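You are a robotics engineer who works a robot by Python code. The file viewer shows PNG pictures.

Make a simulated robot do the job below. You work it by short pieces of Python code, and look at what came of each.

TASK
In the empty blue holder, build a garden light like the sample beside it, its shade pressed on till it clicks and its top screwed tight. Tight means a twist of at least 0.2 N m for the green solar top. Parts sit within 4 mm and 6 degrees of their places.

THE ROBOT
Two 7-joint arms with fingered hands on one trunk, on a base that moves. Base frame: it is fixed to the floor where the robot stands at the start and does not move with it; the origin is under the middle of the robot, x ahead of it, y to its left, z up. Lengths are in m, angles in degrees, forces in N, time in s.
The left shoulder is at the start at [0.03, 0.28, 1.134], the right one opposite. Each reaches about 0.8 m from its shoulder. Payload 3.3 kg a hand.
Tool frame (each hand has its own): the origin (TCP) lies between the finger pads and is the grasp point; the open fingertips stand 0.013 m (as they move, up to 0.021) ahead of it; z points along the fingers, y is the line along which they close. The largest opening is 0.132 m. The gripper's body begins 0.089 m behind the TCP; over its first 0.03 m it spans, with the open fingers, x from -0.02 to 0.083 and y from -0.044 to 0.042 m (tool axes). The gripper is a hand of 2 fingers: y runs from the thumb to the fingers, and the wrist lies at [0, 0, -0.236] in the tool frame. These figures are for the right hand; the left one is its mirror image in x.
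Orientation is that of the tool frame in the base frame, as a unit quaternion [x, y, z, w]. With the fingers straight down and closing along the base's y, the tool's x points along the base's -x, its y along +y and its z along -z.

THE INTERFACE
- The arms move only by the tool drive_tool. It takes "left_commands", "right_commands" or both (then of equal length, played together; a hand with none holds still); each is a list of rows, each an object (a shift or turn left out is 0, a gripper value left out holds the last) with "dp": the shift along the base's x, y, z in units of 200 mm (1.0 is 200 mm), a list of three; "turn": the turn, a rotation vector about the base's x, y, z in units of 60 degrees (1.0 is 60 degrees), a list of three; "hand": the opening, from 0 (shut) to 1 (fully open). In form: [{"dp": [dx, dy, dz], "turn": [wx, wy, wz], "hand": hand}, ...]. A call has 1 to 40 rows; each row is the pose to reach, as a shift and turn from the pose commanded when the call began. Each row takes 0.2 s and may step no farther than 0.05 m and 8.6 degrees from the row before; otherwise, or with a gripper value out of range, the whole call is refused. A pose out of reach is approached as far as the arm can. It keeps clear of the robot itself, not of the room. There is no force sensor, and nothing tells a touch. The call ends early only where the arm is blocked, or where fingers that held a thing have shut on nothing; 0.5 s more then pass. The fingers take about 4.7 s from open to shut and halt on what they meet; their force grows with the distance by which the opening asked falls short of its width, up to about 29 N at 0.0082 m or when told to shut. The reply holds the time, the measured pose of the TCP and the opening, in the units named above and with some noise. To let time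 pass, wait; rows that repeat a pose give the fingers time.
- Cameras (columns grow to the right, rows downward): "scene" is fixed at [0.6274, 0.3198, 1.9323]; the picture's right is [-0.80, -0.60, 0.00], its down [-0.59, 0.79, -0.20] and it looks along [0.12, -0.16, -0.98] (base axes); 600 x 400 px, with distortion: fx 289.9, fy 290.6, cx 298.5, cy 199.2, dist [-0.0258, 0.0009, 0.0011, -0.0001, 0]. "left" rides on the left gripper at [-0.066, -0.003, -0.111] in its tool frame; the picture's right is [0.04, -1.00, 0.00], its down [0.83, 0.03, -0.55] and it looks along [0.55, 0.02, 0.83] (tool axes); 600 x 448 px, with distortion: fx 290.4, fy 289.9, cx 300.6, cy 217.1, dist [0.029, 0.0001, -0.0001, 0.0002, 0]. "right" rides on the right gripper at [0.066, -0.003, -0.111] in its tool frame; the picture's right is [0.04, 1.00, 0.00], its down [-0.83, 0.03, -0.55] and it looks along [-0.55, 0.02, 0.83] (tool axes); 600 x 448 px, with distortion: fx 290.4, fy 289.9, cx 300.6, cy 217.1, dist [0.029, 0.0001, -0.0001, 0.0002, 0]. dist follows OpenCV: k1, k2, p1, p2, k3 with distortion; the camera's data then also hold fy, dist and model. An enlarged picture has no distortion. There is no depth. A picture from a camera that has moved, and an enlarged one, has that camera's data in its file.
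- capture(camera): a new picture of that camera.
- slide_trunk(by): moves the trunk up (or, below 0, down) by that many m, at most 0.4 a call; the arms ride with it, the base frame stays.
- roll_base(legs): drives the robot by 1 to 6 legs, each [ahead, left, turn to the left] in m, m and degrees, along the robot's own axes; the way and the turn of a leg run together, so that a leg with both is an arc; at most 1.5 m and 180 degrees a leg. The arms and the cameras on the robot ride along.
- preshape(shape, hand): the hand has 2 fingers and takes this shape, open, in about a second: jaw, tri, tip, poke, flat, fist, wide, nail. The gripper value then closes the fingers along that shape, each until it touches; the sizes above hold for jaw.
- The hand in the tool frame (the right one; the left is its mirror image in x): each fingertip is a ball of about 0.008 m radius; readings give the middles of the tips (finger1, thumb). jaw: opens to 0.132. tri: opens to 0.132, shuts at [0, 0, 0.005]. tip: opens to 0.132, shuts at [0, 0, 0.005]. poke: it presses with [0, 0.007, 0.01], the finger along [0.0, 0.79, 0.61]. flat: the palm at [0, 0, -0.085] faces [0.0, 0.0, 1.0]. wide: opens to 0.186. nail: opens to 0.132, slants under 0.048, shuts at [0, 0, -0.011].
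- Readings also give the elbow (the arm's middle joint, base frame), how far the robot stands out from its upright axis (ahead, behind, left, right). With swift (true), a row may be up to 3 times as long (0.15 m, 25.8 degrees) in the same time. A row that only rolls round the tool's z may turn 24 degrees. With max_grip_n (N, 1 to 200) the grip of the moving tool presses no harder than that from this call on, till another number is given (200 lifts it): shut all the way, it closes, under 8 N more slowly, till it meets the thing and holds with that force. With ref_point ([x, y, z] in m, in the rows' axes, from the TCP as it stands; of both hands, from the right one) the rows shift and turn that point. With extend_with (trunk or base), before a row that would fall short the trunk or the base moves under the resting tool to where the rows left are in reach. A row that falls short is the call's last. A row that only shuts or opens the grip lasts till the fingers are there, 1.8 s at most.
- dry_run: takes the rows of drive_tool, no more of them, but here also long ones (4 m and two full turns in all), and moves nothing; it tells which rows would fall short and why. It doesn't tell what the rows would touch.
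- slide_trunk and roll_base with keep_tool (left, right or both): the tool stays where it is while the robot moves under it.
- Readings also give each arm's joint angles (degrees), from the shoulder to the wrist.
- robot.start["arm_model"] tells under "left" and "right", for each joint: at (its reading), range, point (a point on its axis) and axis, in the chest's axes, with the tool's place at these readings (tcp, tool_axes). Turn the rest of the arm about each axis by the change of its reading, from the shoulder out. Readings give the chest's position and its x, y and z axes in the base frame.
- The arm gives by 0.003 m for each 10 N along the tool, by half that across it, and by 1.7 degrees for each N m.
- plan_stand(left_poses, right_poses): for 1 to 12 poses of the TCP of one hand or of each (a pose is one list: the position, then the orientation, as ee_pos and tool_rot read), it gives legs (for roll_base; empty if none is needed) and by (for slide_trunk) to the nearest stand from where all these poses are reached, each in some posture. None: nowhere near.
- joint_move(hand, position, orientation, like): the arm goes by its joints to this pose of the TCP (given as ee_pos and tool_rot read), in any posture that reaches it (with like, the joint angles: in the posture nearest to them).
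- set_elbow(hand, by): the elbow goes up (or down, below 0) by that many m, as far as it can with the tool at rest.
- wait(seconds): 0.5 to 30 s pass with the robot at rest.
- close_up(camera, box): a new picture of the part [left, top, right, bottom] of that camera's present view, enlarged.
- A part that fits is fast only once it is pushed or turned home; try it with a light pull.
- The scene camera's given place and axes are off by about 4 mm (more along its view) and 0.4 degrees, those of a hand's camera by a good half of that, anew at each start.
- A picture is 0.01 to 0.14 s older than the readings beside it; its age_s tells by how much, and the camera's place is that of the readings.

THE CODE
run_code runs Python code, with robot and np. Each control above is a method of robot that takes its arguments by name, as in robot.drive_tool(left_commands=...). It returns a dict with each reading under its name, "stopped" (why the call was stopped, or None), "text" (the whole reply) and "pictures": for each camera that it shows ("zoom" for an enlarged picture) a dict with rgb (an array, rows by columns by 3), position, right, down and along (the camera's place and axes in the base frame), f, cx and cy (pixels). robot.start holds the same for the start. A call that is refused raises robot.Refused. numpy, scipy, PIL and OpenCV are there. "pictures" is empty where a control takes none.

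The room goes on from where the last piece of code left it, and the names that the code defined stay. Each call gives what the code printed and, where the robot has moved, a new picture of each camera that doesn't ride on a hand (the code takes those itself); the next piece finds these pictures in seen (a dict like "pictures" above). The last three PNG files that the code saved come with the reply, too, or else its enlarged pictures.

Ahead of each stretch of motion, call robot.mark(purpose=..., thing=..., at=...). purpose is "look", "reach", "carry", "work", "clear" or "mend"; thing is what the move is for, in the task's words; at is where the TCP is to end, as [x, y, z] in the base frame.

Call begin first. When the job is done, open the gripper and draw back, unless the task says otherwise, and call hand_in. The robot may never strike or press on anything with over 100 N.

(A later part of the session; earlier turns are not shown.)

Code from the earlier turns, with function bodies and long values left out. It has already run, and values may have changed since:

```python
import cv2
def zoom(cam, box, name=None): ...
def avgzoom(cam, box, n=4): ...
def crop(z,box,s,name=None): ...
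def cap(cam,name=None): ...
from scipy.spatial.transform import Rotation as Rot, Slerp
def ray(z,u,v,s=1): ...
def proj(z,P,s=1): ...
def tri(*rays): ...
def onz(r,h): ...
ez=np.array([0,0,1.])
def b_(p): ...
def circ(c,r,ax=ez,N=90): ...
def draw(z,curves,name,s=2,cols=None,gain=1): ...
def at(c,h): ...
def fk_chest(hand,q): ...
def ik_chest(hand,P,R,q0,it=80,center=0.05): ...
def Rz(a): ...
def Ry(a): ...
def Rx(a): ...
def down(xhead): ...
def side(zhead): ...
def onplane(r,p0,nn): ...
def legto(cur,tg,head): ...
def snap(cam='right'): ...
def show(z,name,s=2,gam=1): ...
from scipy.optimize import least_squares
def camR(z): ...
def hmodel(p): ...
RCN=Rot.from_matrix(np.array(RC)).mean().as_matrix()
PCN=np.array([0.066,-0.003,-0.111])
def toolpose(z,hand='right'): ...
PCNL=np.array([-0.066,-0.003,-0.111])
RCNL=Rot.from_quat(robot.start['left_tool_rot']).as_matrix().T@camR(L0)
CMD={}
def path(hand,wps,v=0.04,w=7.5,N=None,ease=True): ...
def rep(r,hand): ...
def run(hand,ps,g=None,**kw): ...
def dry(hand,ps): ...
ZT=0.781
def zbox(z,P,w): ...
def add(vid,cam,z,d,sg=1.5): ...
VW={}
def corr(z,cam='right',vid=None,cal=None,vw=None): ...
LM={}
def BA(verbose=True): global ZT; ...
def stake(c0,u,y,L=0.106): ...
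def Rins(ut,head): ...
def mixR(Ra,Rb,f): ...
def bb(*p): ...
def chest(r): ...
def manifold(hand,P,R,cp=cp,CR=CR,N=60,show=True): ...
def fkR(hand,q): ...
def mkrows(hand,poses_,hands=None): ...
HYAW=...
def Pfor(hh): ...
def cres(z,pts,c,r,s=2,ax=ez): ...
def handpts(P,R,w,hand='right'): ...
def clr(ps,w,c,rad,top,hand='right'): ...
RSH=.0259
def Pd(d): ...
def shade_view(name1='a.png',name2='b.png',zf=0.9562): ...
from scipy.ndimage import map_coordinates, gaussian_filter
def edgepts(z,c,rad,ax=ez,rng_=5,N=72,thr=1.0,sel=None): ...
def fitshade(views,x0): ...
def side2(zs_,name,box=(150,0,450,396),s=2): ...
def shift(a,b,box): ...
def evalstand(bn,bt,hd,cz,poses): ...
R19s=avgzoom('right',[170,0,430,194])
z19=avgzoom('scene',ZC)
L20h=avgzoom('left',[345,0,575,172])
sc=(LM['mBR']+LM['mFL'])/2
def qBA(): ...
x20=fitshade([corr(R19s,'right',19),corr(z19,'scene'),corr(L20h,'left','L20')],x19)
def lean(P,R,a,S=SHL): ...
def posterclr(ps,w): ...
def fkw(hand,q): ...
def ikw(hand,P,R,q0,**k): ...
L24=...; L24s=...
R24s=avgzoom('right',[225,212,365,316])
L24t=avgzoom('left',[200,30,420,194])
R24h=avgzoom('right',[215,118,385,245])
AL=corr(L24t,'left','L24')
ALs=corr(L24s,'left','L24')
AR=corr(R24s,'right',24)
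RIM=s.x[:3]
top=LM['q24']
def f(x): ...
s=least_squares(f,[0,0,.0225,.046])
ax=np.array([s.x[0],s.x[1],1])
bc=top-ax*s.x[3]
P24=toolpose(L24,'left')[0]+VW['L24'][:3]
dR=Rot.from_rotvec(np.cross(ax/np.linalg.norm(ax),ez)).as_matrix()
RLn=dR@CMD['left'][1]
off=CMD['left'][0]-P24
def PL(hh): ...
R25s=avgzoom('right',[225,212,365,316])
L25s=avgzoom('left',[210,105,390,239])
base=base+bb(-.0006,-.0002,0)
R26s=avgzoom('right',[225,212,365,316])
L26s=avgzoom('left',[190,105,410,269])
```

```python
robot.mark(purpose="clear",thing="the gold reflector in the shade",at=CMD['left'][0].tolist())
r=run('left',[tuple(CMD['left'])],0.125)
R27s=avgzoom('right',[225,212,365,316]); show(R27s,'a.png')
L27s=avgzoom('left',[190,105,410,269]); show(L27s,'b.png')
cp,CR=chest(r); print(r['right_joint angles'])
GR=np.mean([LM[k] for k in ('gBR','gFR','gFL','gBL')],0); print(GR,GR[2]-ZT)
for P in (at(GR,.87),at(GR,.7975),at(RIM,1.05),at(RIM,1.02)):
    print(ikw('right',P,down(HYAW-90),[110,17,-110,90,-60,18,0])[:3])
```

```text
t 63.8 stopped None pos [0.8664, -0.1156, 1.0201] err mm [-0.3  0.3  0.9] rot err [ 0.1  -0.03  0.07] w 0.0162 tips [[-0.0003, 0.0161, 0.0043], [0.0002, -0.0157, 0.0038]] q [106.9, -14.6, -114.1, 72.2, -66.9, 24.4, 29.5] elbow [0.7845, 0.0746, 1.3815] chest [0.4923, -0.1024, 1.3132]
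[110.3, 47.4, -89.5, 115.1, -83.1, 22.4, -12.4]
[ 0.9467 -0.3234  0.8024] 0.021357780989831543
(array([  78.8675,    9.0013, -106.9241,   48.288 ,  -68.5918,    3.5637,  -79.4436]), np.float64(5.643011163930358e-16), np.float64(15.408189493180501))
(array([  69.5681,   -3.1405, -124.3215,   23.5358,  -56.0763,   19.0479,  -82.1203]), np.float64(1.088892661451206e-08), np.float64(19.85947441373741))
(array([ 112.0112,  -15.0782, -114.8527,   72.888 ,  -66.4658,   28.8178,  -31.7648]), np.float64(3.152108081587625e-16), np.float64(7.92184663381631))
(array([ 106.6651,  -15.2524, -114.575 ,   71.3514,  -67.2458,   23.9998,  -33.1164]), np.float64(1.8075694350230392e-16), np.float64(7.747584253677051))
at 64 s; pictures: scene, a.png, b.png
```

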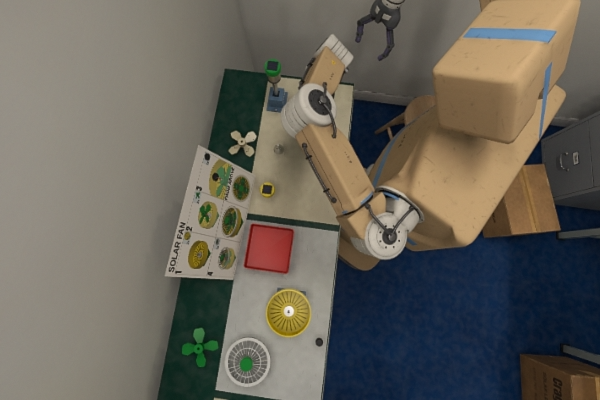

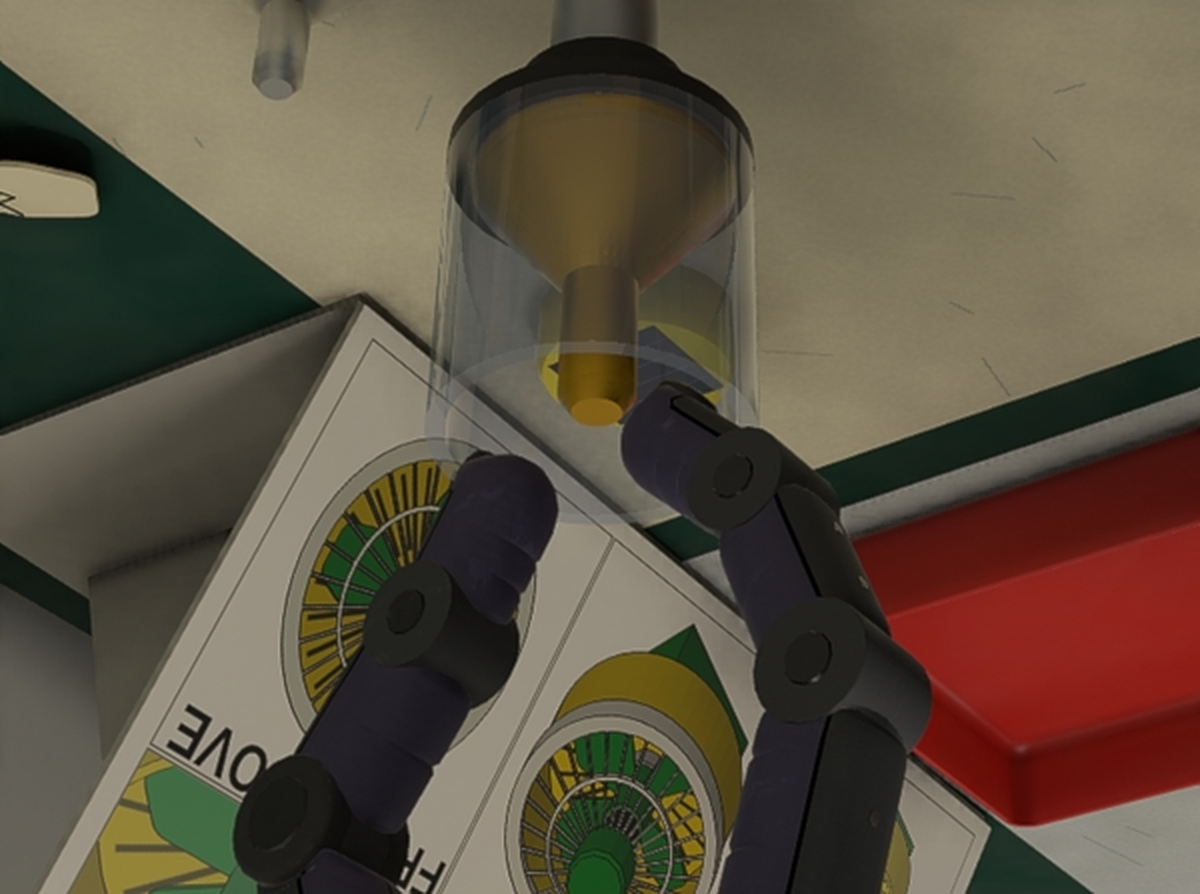

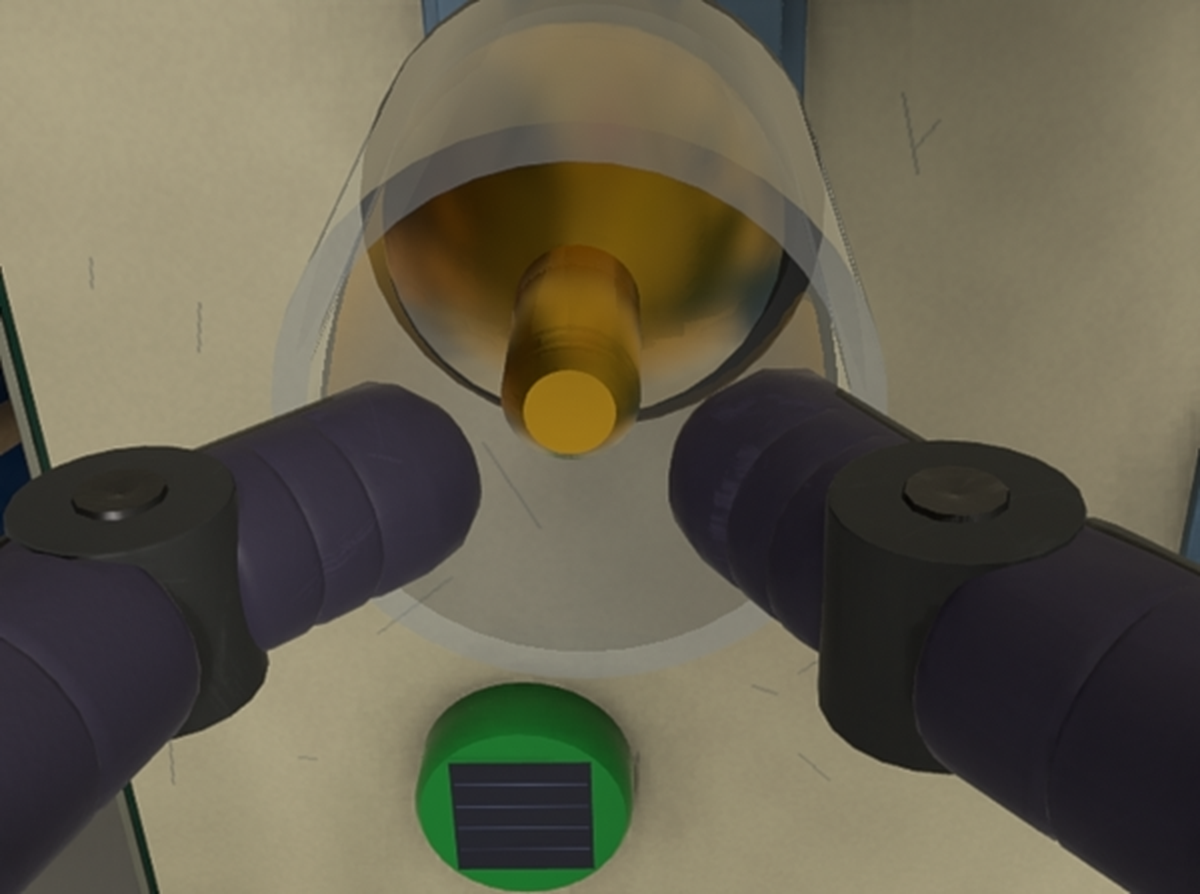

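```python
print('stem top - rim',(tri(ray(corr(R27s,'right',24),596,411,2),(RIM,ez))[0]-RIM)*1e3)
Pl,Rl=CMD['left']; PO=bb(0.81,-0.31,1.10); RO=down(HYAW-115)
RGR=down(HYAW-45); PRGR=at(GR,0.855)
Pr,Rr=CMD['right']
psr=path('right',[(at(GR*.75+Pr*.25,0.99),mixR(Rr,RGR,.55)),(PRGR,RGR)],v=0.04,w=8)
psl=path('left',[(Pl+[0,0,.028],Rl),(bb(.74,-.45,1.075),mixR(Rl,RO,.35)),(PO,RO)],N=len(psr))
RSC=down(HYAW+30)
d1=dry('left',psl); d2=dry('right',psr+[(at(GR,.7975),RGR)])
def run2(psl,psr,gl=None,gr=None,**kw):
    r=robot.drive_tool(left_commands=mkrows('left',psl,gl),right_commands=mkrows('right',psr,gr),**kw)
    if r['stopped']: print(r['text'])
    CMD['left']=[np.array(psl[-1][0]),psl[-1][1]]; CMD['right']=[np.array(psr[-1][0]),psr[-1][1]]; rep(r,'left'); rep(r,'right'); return r
if all('every row is in reach' in d['text'] for d in (d1,d2)):
    robot.mark(purpose="reach",thing="the green solar top",at=at(GR,.7975).tolist())
    r=run2(psl,psr,[None]*3+[0.5]*(len(psl)-3),[0.58]*len(psr))
    R28=snap(); print(toolpose(R28)[0]); R28s=avgzoom('right',[190,70,410,234]); show(R28s,'a.png'); L28=snap('left'); show(L28,'b.png')
    print({k:proj(corr(R28s),LM[k],2)[0].round() for k in ('gBR','gFR','gFL','gBL')})
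```

```text
stem top - rim [-0.1806  0.0227 -4.6982]
12 rows: every row is in reach
left fingertips at the last pose, as now bent (base frame): [[0.842, 0.119, 1.096], [0.874, 0.121, 1.097]]
13 rows: every row is in reach
right fingertips at the last pose, as now bent (base frame): [[0.934, -0.369, 0.792], [0.96, -0.278, 0.793]]
t 67.5 stopped None pos [0.8585, 0.1202, 1.1011] err mm [-0.4  0.1  1.1] rot err [-0.25  0.07  0.29] w 0.0652 tips [[0.0004, 0.0392, 0.0054], [0.0003, -0.0425, 0.004]] q [124.5, 29.9, -116.7, 113.1, -70.5, 23.5, -3.3] elbow [0.7491, 0.2957, 1.4515] chest [0.4928, -0.0989, 1.3138]
t 67.5 stopped None pos [0.9468, -0.3241, 0.8527] err mm [ 0.1 -0.7 -2.3] rot err [ 0.1  -0.13  0.01] w 0.077 tips [[0.0, 0.0463, 0.0046], [-0.0001, -0.0469, 0.004]] q [83.6, 7.7, -125.9, 54.8, -54.9, 14.2, -112.3] elbow [0.7811, -0.4078, 1.2643] chest [0.4928, -0.0989, 1.3138]
[ 0.9475 -0.3251  0.8538]
{'gBR': array([590., 250.]), 'gFR': array([821., 514.]), 'gFL': array([568., 713.]), 'gBL': array([329., 487.])}
at 68 s; pictures: scene, a.png, b.png
```

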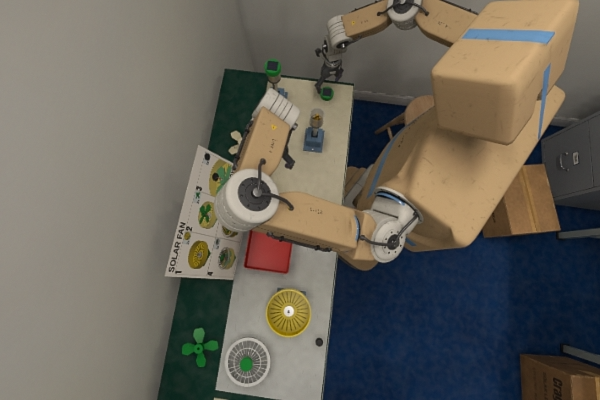

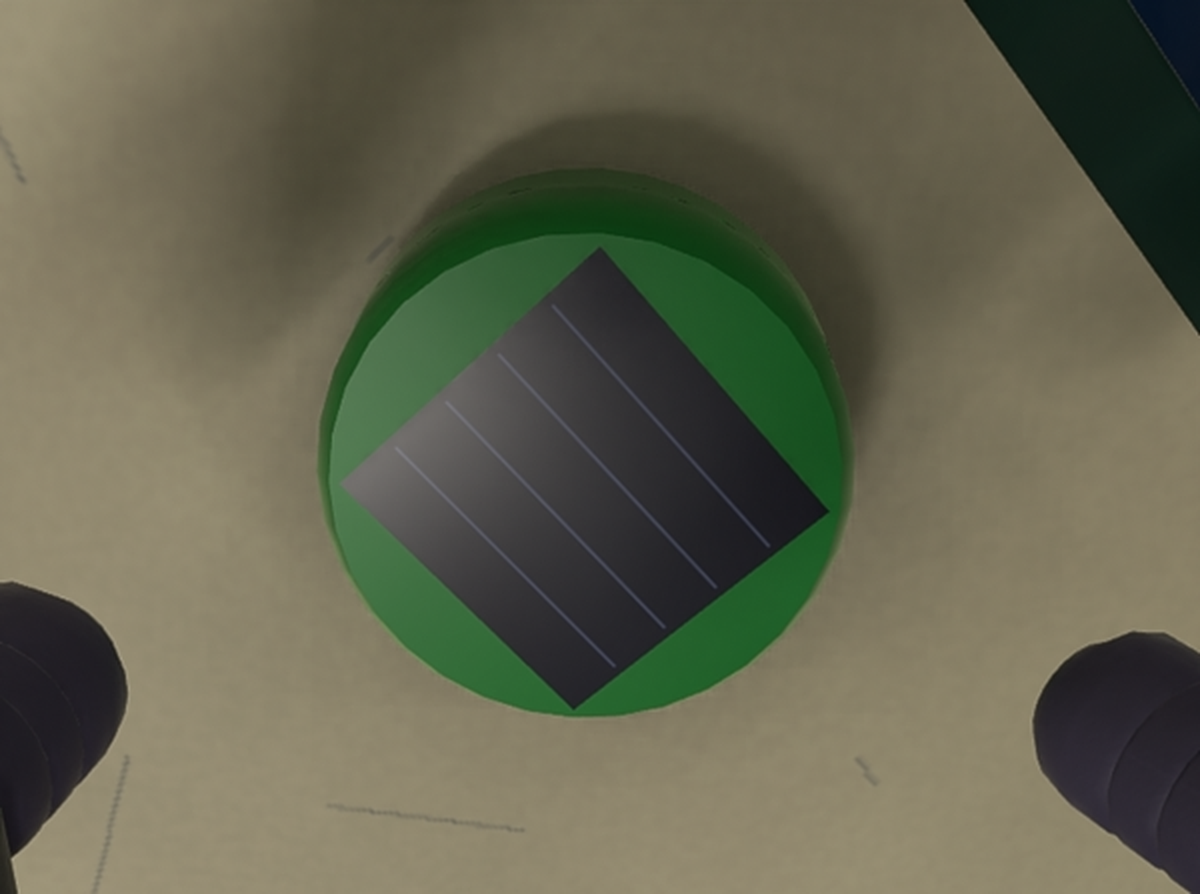

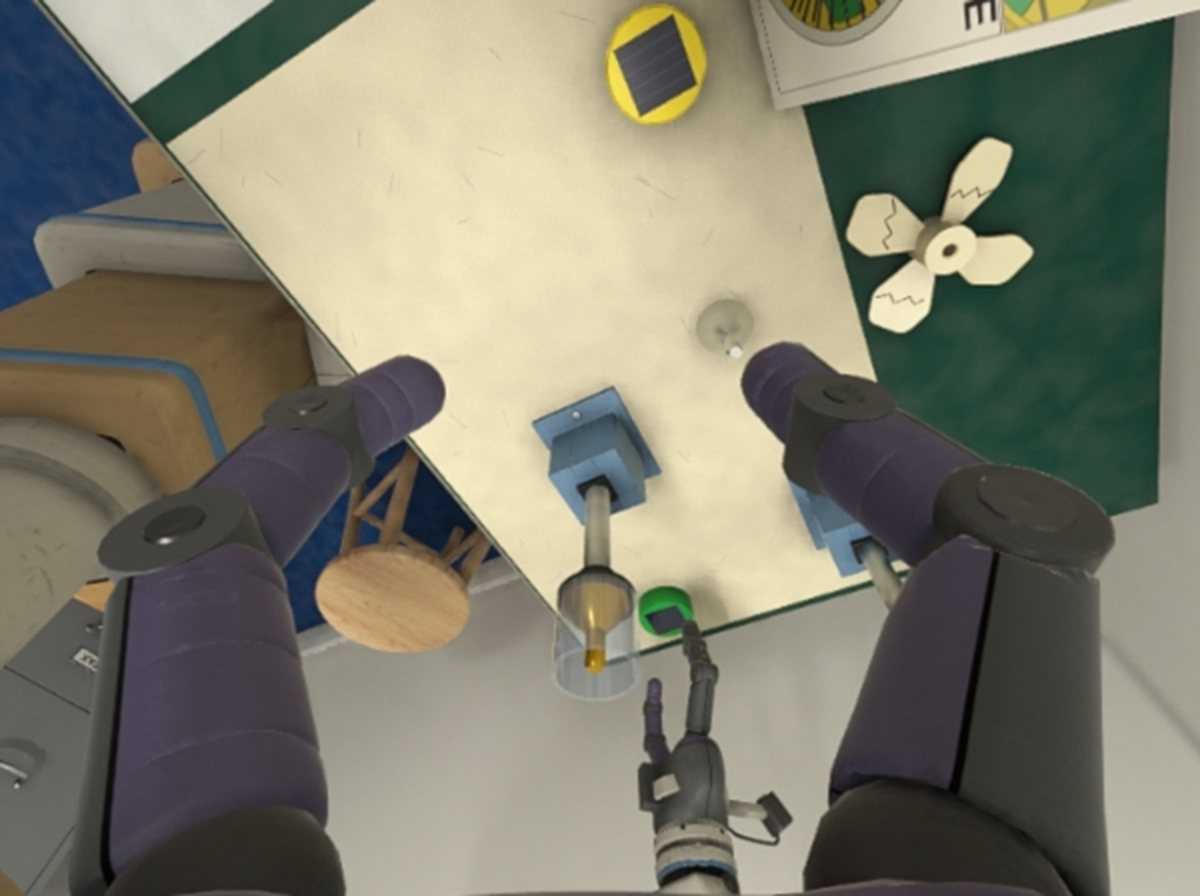

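```python
add(28,'right',R28s,{'gBR':(600,246),'gFR':(830,511),'gFL':(574,710),'gBL':(339,485)},1.5)
L28h=avgzoom('left',[195,185,415,349]); show(L28h,'b.png')
qBA(); HC=np.mean([LM[k] for k in LM if k[0] in 'th'],0)
GK=('gBR','gFR','gFL','gBL'); GR=np.mean([LM[k] for k in GK],0); print(GR,GR[2]-ZT,[np.linalg.norm(LM[k]-GR) for k in GK])
A=corr(R28s,'right',28); print('top r',cres(A,[(330,490),(586,233),(586,716)],GR,0),'side r',cres(A,[(317,460),(854,470)],GR-[0,0,.006],0),'bottom',cres(A,[(590,168)],at(GR,ZT),0))
P28=toolpose(R28)[0]+VW[28][:3]; off=CMD['right'][0]-P28; print(off)
GC=at(GR,ZT+0.0115+0.005)+off
r=run('right',path('right',[(GC,RGR)],v=0.025),0.55)
R29s=avgzoom('right',[170,90,430,284]); show(R29s,'a.png'); print(toolpose(R29s)[0])
print({k:proj(corr(R29s),LM[k],2)[0].round() for k in GK})
```

```text
cost 55.18231145516161 641 ZT 0.781134604621306 +- 0.0005394393727608719
right [ 1.5 -0.9 -0.7] [ 0.02  0.14 -0.25] sd [0.3 0.4 0.7] [0.06 0.05 0.06]
left [1.5 2.5 3.5] [ 0.21  0.31 -0.15] sd [0.4 0.6 0.8] [0.11 0.1  0.09]
scene [3.  0.6 1. ] [0.38 0.01 0.16] sd [2.3 1.7 1.3] [0.08 0.11 0.05]
L22 [-0.6 -0.  -0.1] [ 0.    0.01 -0.01]
L24 [ 0.3 -0.3 -0.4] [ 0.04  0.02 -0.01]
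[('tip', 'right', array([-1.3, -1.6])), ('tip', 'right', array([ 5.1, -2.2])), ('tip', 'left', array([-6.9, -1.4])), ('tip', 'left', array([3.5, 1.7]))]
[ 0.9468 -0.3237  0.8024] 0.021306039657279507 [np.float64(0.026714722641682696), np.float64(0.026729028541450057), np.float64(0.026694934168325173), np.float64(0.026838337594547415)]
top r [0.0278 0.028  0.0275] side r [0.0301 0.0299] bottom [0.0297]
[-0.0008  0.001   0.0011]
t 68.8 stopped None pos [0.9456, -0.3221, 0.7956] err mm [-0.4  0.6 -3.1] rot err [ 0.1  -0.13  0.01] w 0.0712 tips [[0.0005, 0.0438, 0.0049], [-0.0002, -0.0446, 0.0043]] q [73.3, 0.9, -128.7, 36.1, -51.3, 18.1, -118.4] elbow [0.7701, -0.3713, 1.2119] chest [0.4921, -0.0986, 1.3123]
[ 0.9477 -0.3234  0.7976]
{'gBR': array([609., 293.]), 'gFR': array([874., 577.]), 'gFL': array([580., 778.]), 'gBL': array([305., 550.])}
at 69 s; pictures: scene, b.png, a.png
```

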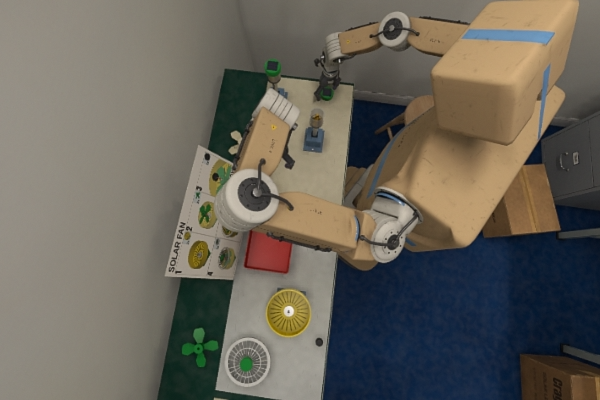

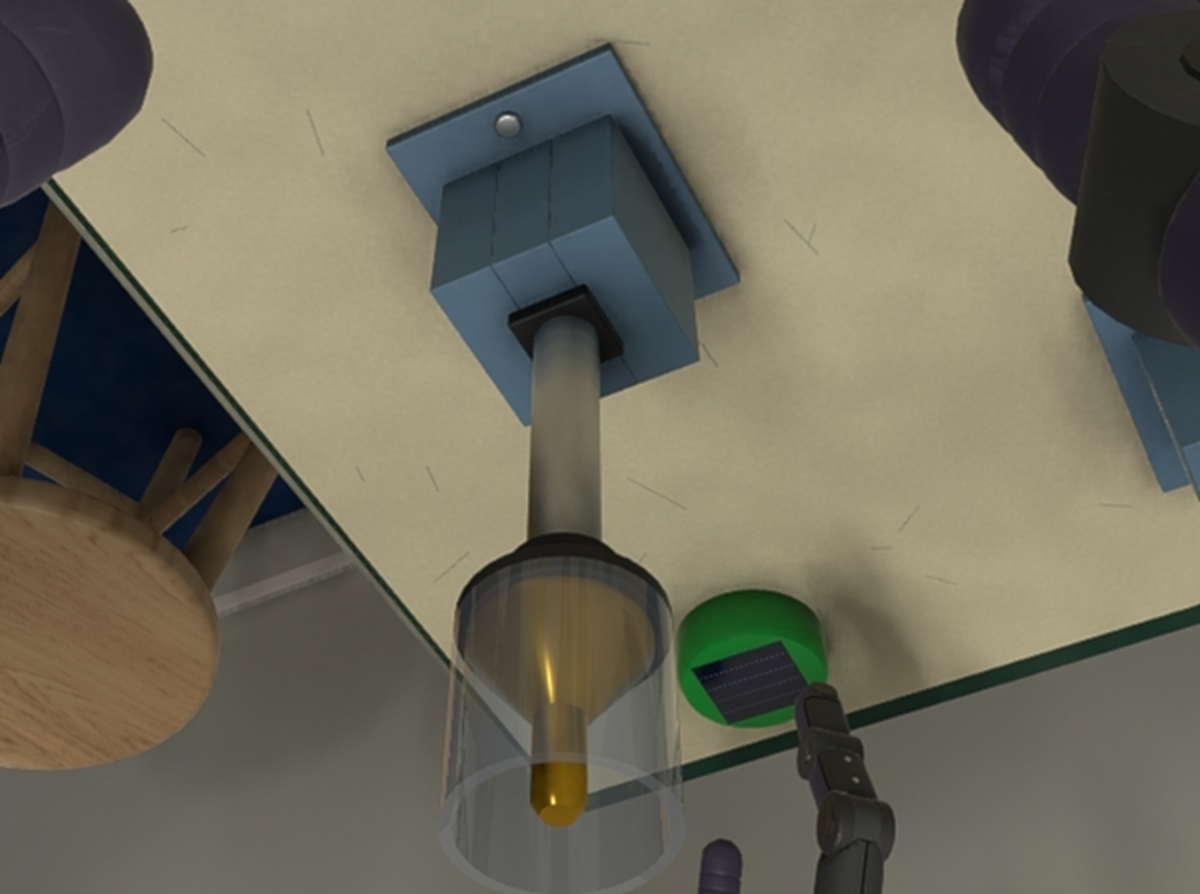

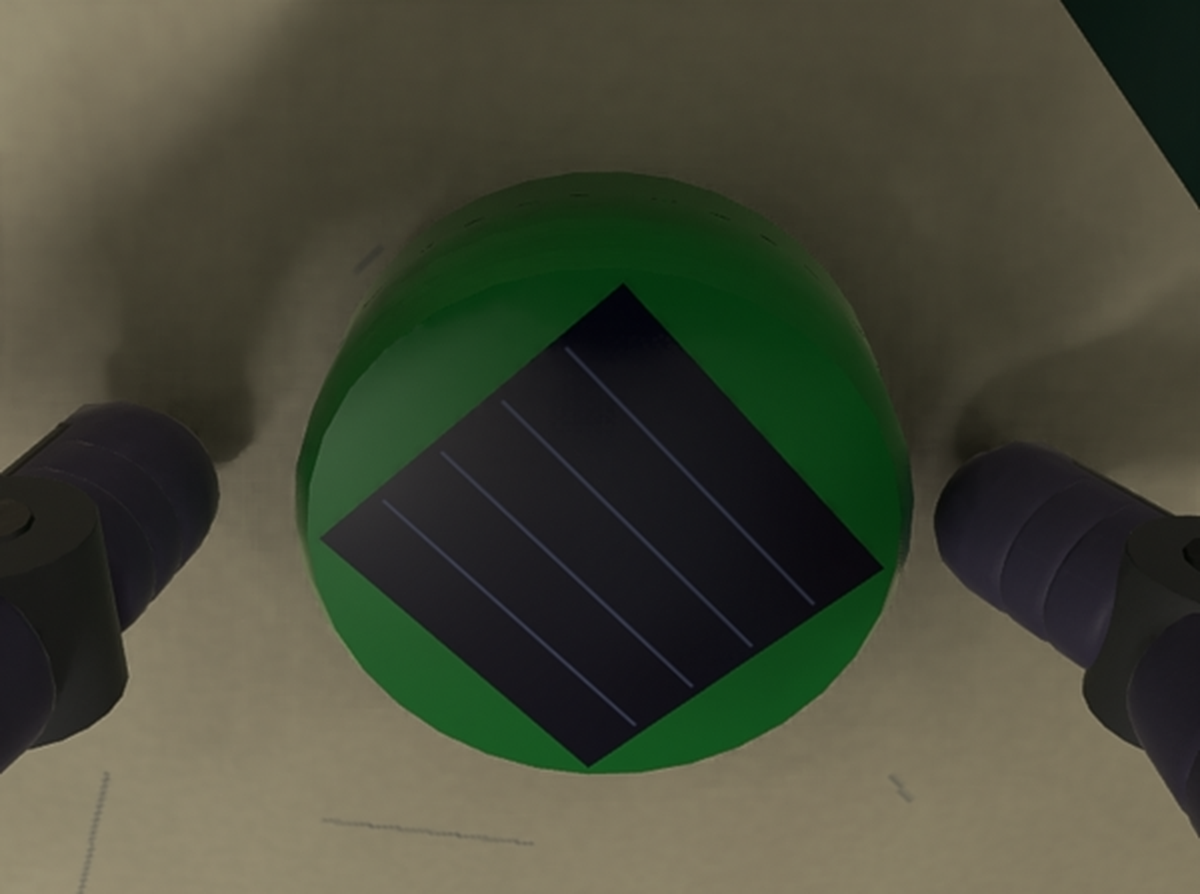

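```python
def toolcam(z,hand='right'):
    o=dict(z); Rn=RCN if hand=='right' else RCNL; o.update(position=(PCN if hand=='right' else PCNL).copy(),right=Rn[:,0],down=Rn[:,1],along=Rn[:,2]); return corr(o,hand)
def panel(z,guess,s=2):
    g=z['rgb'].astype(float); m=gaussian_filter(g[...,1]-0.5*(g[...,0]+g[...,2]),0.6)
    c=(np.array(guess,float)+.5)/s-.5
    for rg in (6,3):
        L=[]
        for i in range(4):
            a,b=c[i],c[(i+1)%4]; d=(b-a)/np.linalg.norm(b-a); nn=np.array([d[1],-d[0]]); ss=np.arange(-rg,rg+.01,.1); P=[]
            for f_ in np.linspace(.1,.9,40):
                xy=a+(b-a)*f_+np.outer(ss,nn); v=map_coordinates(m,[xy[:,1],xy[:,0]],order=1)
                w=(v-v[0])/(v[-1]-v[0]+1e-9); P.append(xy[np.argmin(np.abs(w-.5))])
            vx,vy,x0,y0=cv2.fitLine(np.array(P,np.float32),cv2.DIST_HUBER,0,.001,.001).ravel(); L.append(np.cross([x0,y0,1],[x0+vx*100,y0+vy*100,1]))
        c=np.array([(lambda q:q[:2]/q[2])(np.cross(L[i-1],L[i])) for i in range(4)])
    return c
PD=0.02674
def pcorn(x):
    R=Rot.from_rotvec([x[3],x[4],0],degrees=True).as_matrix()@Rz(x[5]); return x[:3]+(R@np.array([[1,0,0],[0,1,0],[-1,0,0],[0,-1,0]]).T).T*PD
def cappose(z,guess=None,x0=None,tilt=True):
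    T_=toolcam(z)
    if guess is None: guess=proj(T_,pcorn(x0),2)
    c=panel(z,guess)
    s=least_squares(lambda x:np.r_[(proj(T_,pcorn(x))-c).ravel(),x[3:5]*(0.05 if tilt else 100)],[0,0,-.005,0,0,0] if x0 is None else x0,x_scale=[1e-3]*3+[1]*3)
    print('cap in tool mm',np.round(s.x[:3]*1e3,2),'tilt',s.x[3:5].round(2),'spin',s.x[5].round(2),'res',np.abs(s.fun[:8]).max().round(2)); return s.x
c29=cappose(R29s,[(623,283),(884,568),(588,767),(319,538)]); c29=cappose(R29s,x0=c29,tilt=False)
```

```text
cap in tool mm [-0.12  1.55 -3.86] tilt [-0.05  0.1 ] spin 0.84 res 0.14
cap in tool mm [-0.15  1.55 -3.81] tilt [-0.  0.] spin 0.86 res 0.14
at 69 s; pictures: none, as the robot has not moved
```

```python
r=run('right',[tuple(CMD['right'])],0.0,max_grip_n=12)
R30s=avgzoom('right',[170,90,430,284]); show(R30s,'a.png'); x=c29.copy(); x[1]=0; c30=cappose(R30s,x0=x); c30=cappose(R30s,x0=c30)
PCH=RIM+[0,0,0.012+0.0175]+off
ps=path('right',[(GC+[0,0,.06],mixR(RGR,RSC,.1)),(at(GC*.8+PCH*.2,.97),mixR(RGR,RSC,.45)),(at(GC*.35+PCH*.65,1.045),mixR(RGR,RSC,.8)),(PCH,RSC)],v=0.04,w=8)
d=dry('right',ps+[(PCH+bb(0,.004,0),RSC),(PCH-[0,0,.012],RSC)]+[(PCH-[0,0,.016],Rz(-a)@RSC) for a in (100,200,300,315)])
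print(clr(ps,.06,sc,.03,1.025),clr(ps,.06,RIM,.026,1.009)); print([b_(P-[0,0,.0175]).round(3).tolist() for P,R in ps])
```

```text
t 70.7 stopped None pos [0.9469, -0.3223, 0.7977] err mm [ 0.9  0.4 -1. ] rot err [ 0.1  -0.13  0.01] w 0.0539 tips [[0.0002, 0.0351, 0.0051], [-0.0002, -0.0348, 0.0043]] q [73.6, 1.4, -128.2, 37.1, -51.4, 17.4, -118.3] elbow [0.7685, -0.3763, 1.2132] chest [0.4921, -0.0988, 1.3125]
cap in tool mm [-0.13 -0.41 -4.88] tilt [-0.07 -0.05] spin 1.39 res 0.14
cap in tool mm [-0.14 -0.4  -4.87] tilt [-0.07 -0.09] spin 1.38 res 0.1
18 rows: every row is in reach
right fingertips at the last pose, as now bent (base frame): [[0.899, -0.106, 1.017], [0.831, -0.123, 1.018]]
[128, 131, 123, 109, 102, 105, 120, 141, 144, 145, 150, 154] [138, 135, 125, 109, 89, 72, 59, 42, 25, 19, 16, 16]
[[0.672, -0.74, 0.802], [0.672, -0.74, 0.84], [0.673, -0.735, 0.875], [0.675, -0.722, 0.908], [0.677, -0.705, 0.939], [0.68, -0.686, 0.966], [0.683, -0.66, 0.994], [0.687, -0.631, 1.017], [0.691, -0.598, 1.027], [0.696, -0.561, 1.027], [0.7, -0.531, 1.024], [0.702, -0.518, 1.022]]
at 71 s; pictures: scene, a.png
```

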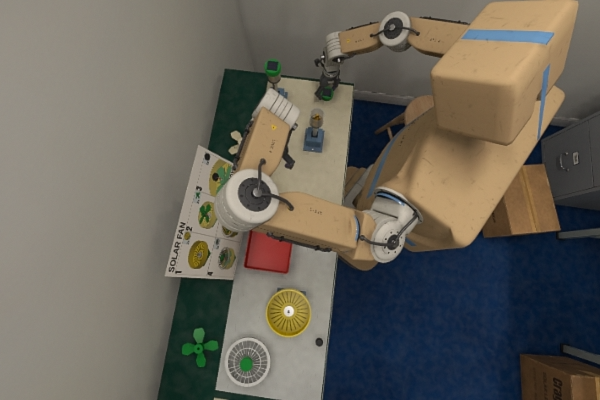

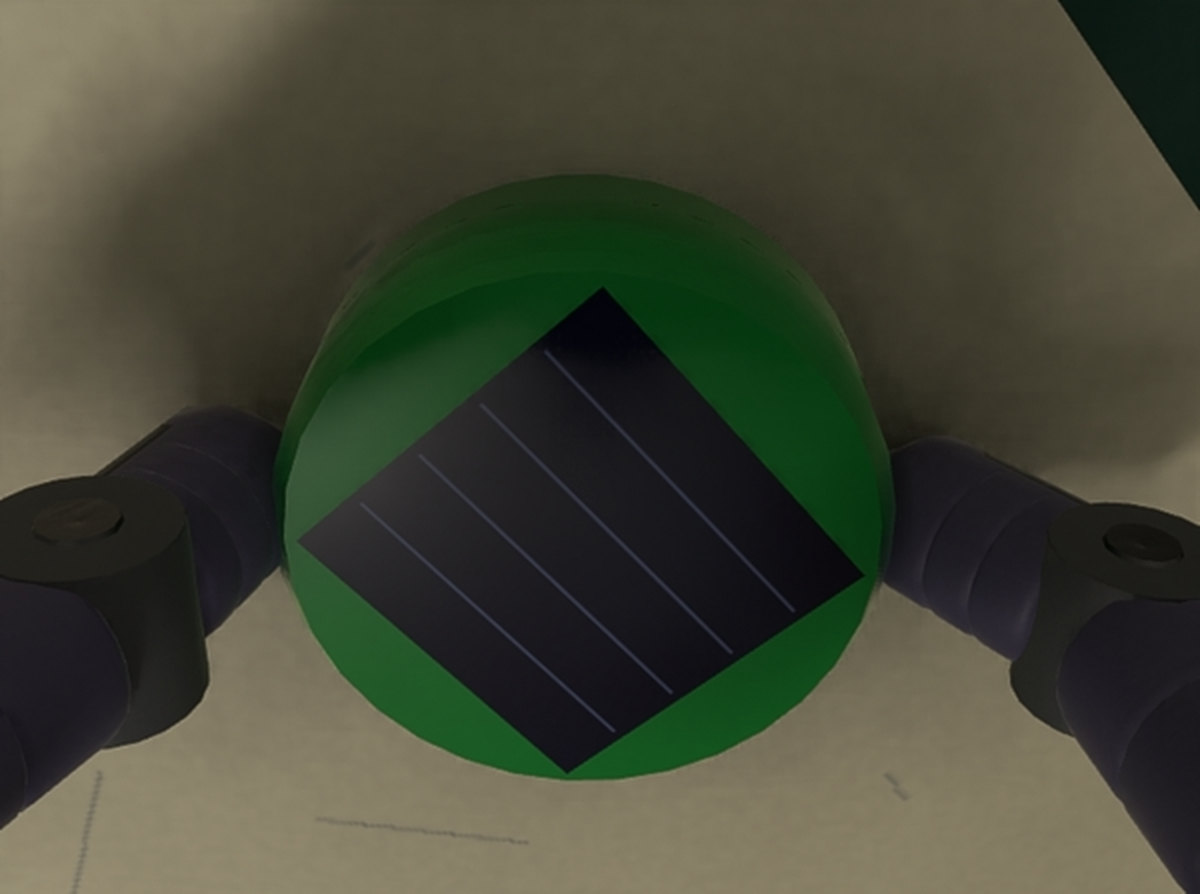

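```python
robot.mark(purpose="carry",thing="the green solar top, onto the shade",at=(PCH-[0,0,.015]).tolist())
r=run('right',ps)
R31=snap(); print(toolpose(R31)[0]); R31s=avgzoom('right',[170,90,430,284]); c31=cappose(R31s,x0=c30); c31=cappose(R31s,x0=c31)
R31h=avgzoom('right',[170,0,430,194]); show(R31h,'a.png')
LB=[215,270,385,397]
L31s=avgzoom('left',LB); show(L31s,'b.png'); L31h=avgzoom('left',[195,185,415,349])
z31=avgzoom('scene',[275,95,365,155]); show(z31,'c.png')
print(shift(L28h,L31h,(180,10,380,200)))
```

```text
t 74.1 stopped None pos [0.8652, -0.1139, 1.0379] err mm [ 0.   0.7 -1.2] rot err [ 0.2   0.11 -0.18] w 0.0541 tips [[0.0002, 0.0351, 0.0051], [-0.0002, -0.0348, 0.0043]] q [111.8, -14.1, -115.9, 76.1, -63.9, 27.5, -149.2] elbow [0.7621, -0.2907, 1.4006] chest [0.4928, -0.0988, 1.3133]
[ 0.8655 -0.1146  1.0385]
cap in tool mm [-0.13 -0.37 -4.92] tilt [-0.19  0.05] spin 1.34 res 0.08
cap in tool mm [-0.13 -0.37 -4.92] tilt [-0.18  0.04] spin 1.35 res 0.06
(array([-0.6081,  0.3058], dtype=float32), 0.989)
at 74 s; pictures: scene, a.png, b.png, c.png
```

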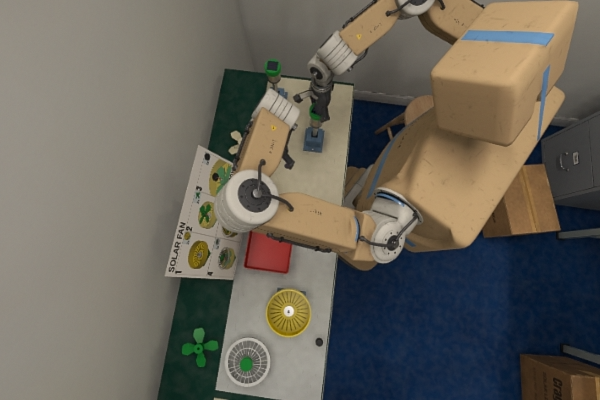

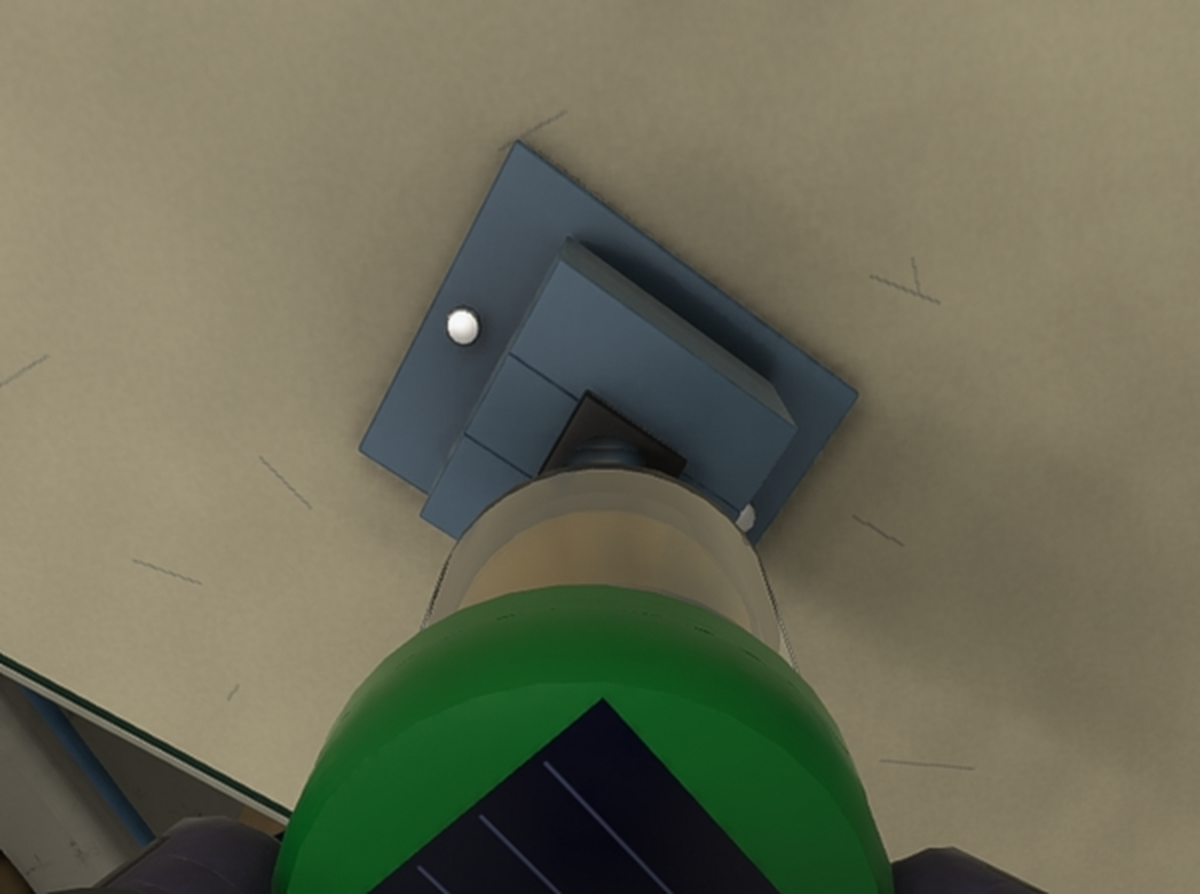

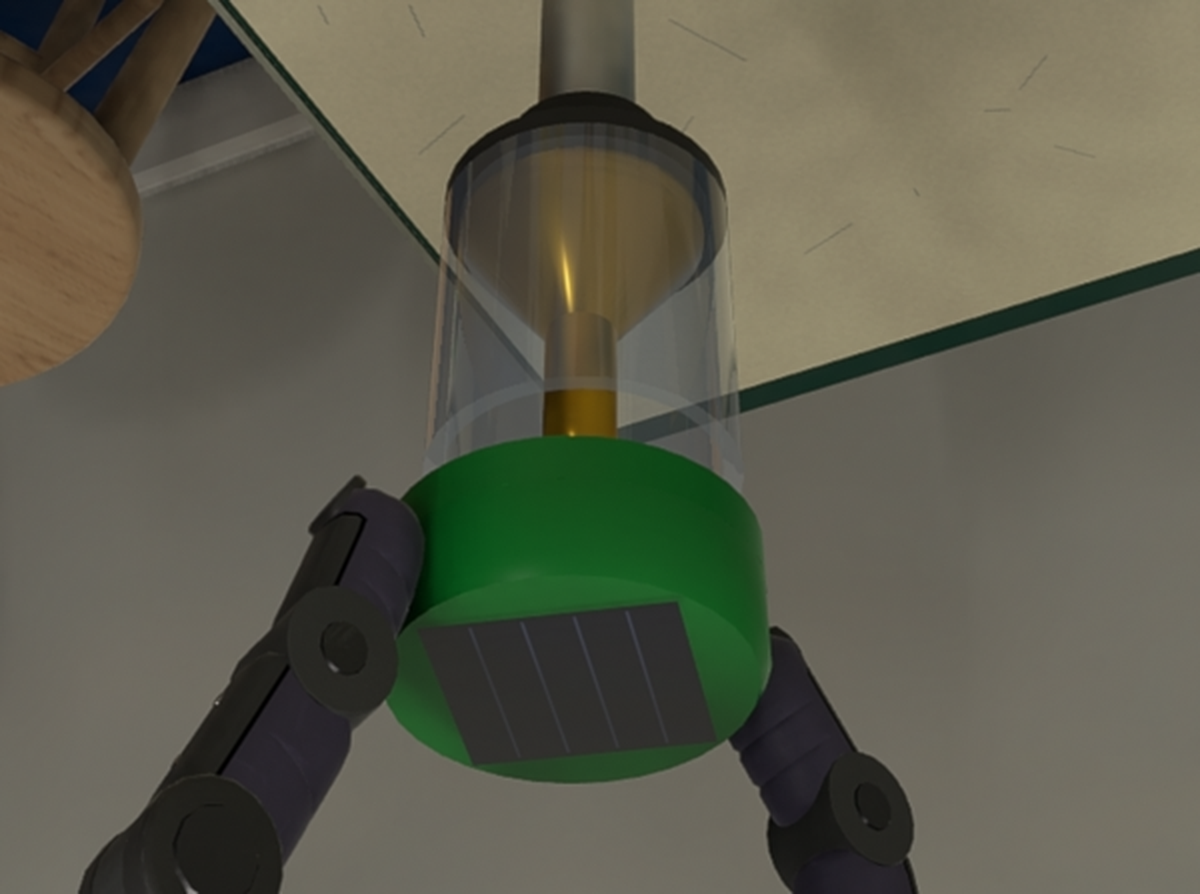

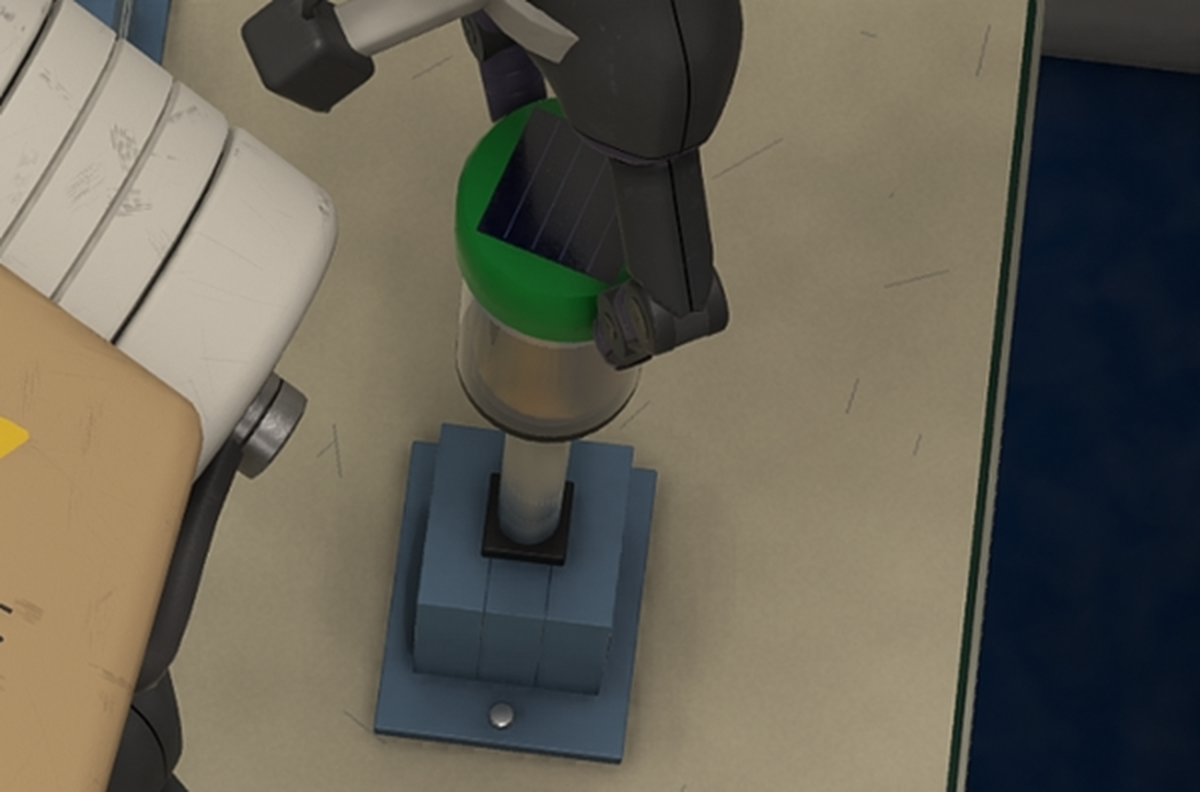

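```python
c=(panel(R31s,proj(toolcam(R31s),pcorn(c31),2))+.5)*2-.5
add(31,'right',R31s,{f'p31{i}':tuple(c[i]) for i in range(4)},1)
add(31,'right',R31h,{'tBL':(560,259),'tBR':(798,427),'tFL':(420,517),'bolt':(462,327),'sG1':(498,150),'sG2':(567,110),'sJ2':(869,275),'sJ1':(941,302),'sH1':(259,456),'sH2':(312,509),'sI1':(132,560),'sI2':(202,583)},1.5)
cl=(panel(L31s,[(678,601),(719,741),(474,766),(418,629)])+.5)*2-.5
add('L31','left',L31s,{f'p31{i}':tuple(cl[i]) for i in range(4)},1)
sh_=np.array([-0.6081,0.3058])*2
add('L31','left',L31h,{k:tuple(np.array(v)+sh_) for k,v in {'tFL':(430,291),'tBL':(613,216),'tBR':(699,361),'bolt':(508,125),'sH1':(307,109),'sH2':(324,156),'sI1':(162,119),'sI2':(207,157),'sJ2':(784,219),'sJ1':(819,254)}.items()},1.5)
add('s','scene',z31,{'p310':(477,230),'p311':(536,108)},1.5)
qBA(); HC=np.mean([LM[k] for k in LM if k[0] in 'th'],0)
CT=np.mean([LM[f'p31{i}'] for i in range(4)],0)
AL=corr(L31s,'left','L31'); AR=corr(R31h,'right',31)
x31=fitshade([corr(R19s,'right',19),corr(z19,'scene'),corr(L20h,'left','L20')],x20)
RIM=x31[:3]+np.array([x31[3],x31[4],1])*.0513
print('cap top - rim',b_(CT-RIM)*1e3)
draw(AL,[circ(RIM,RSH),circ(x31[:3],RSH),circ(CT-[0,0,.0213],.03)],'a.png'); draw(AR,[circ(RIM,RSH),circ(x31[:3],RSH),circ(CT-[0,0,.0213],.03)],'b.png')
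P31=toolpose(R31)[0]+VW[31][:3]; print(P31,CMD['right'][0]-P31)
nrm=np.cross(LM['p311']-LM['p313'],LM['p310']-LM['p312']); nrm/=nrm[2]; print('cap tilt',np.degrees(b_(nrm)[:2]))
```

```text
cost 901.8214122255625 717 ZT 0.781013713082494 +- 0.0005252469990093306
right [ 1.5 -0.8 -0.7] [ 0.04  0.14 -0.25] sd [0.3 0.4 0.6] [0.05 0.05 0.06]
left [1.6 2.3 3.9] [ 0.14  0.29 -0.18] sd [0.4 0.6 0.7] [0.1  0.08 0.08]
scene [1.8 0.4 0.9] [0.37 0.07 0.15] sd [1.6 1.4 1.2] [0.06 0.08 0.05]
L24 [ 0.2  0.  -0.2] [ 0.07  0.03 -0.01]
L31 [ 0.2 -1.  -0.4] [-0.06  0.   -0.01]
[(31, 'sH1', array([51.5, 51.3])), (31, 'sH2', array([-50.8, -49.9])), (31, 'sI1', array([67.7, 22.1])), (31, 'sI2', array([-66.5, -20.4])), ('L31', 'sH1', array([16.3, 44.3])), ('L31', 'sH2', array([-16.2, -44.7])), ('L31', 'sI1', array([42.5, 34.6])), ('L31', 'sI2', array([-43.2, -35.7])), ('tip', 'right', array([-1. , -2.5])), ('tip', 'right', array([ 5.4, -3.1])), ('tip', 'left', array([-9. , -0.7])), ('tip', 'left', array([3.6, 2.6]))]
floor [ 0.8663 -0.1153  0.9576] rel holder mm [ -0.13  -0.05 114.82] tilt [-0.03 -0.1 ] mad 0.18 338
cap top - rim [-1.2065  1.5129 35.1504]
[ 0.8651 -0.1146  1.0394] [ 0.0001 -0.     -0.0003]
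cap tilt [0.3465 0.1907]
at 74 s; pictures: a.png, b.png
```

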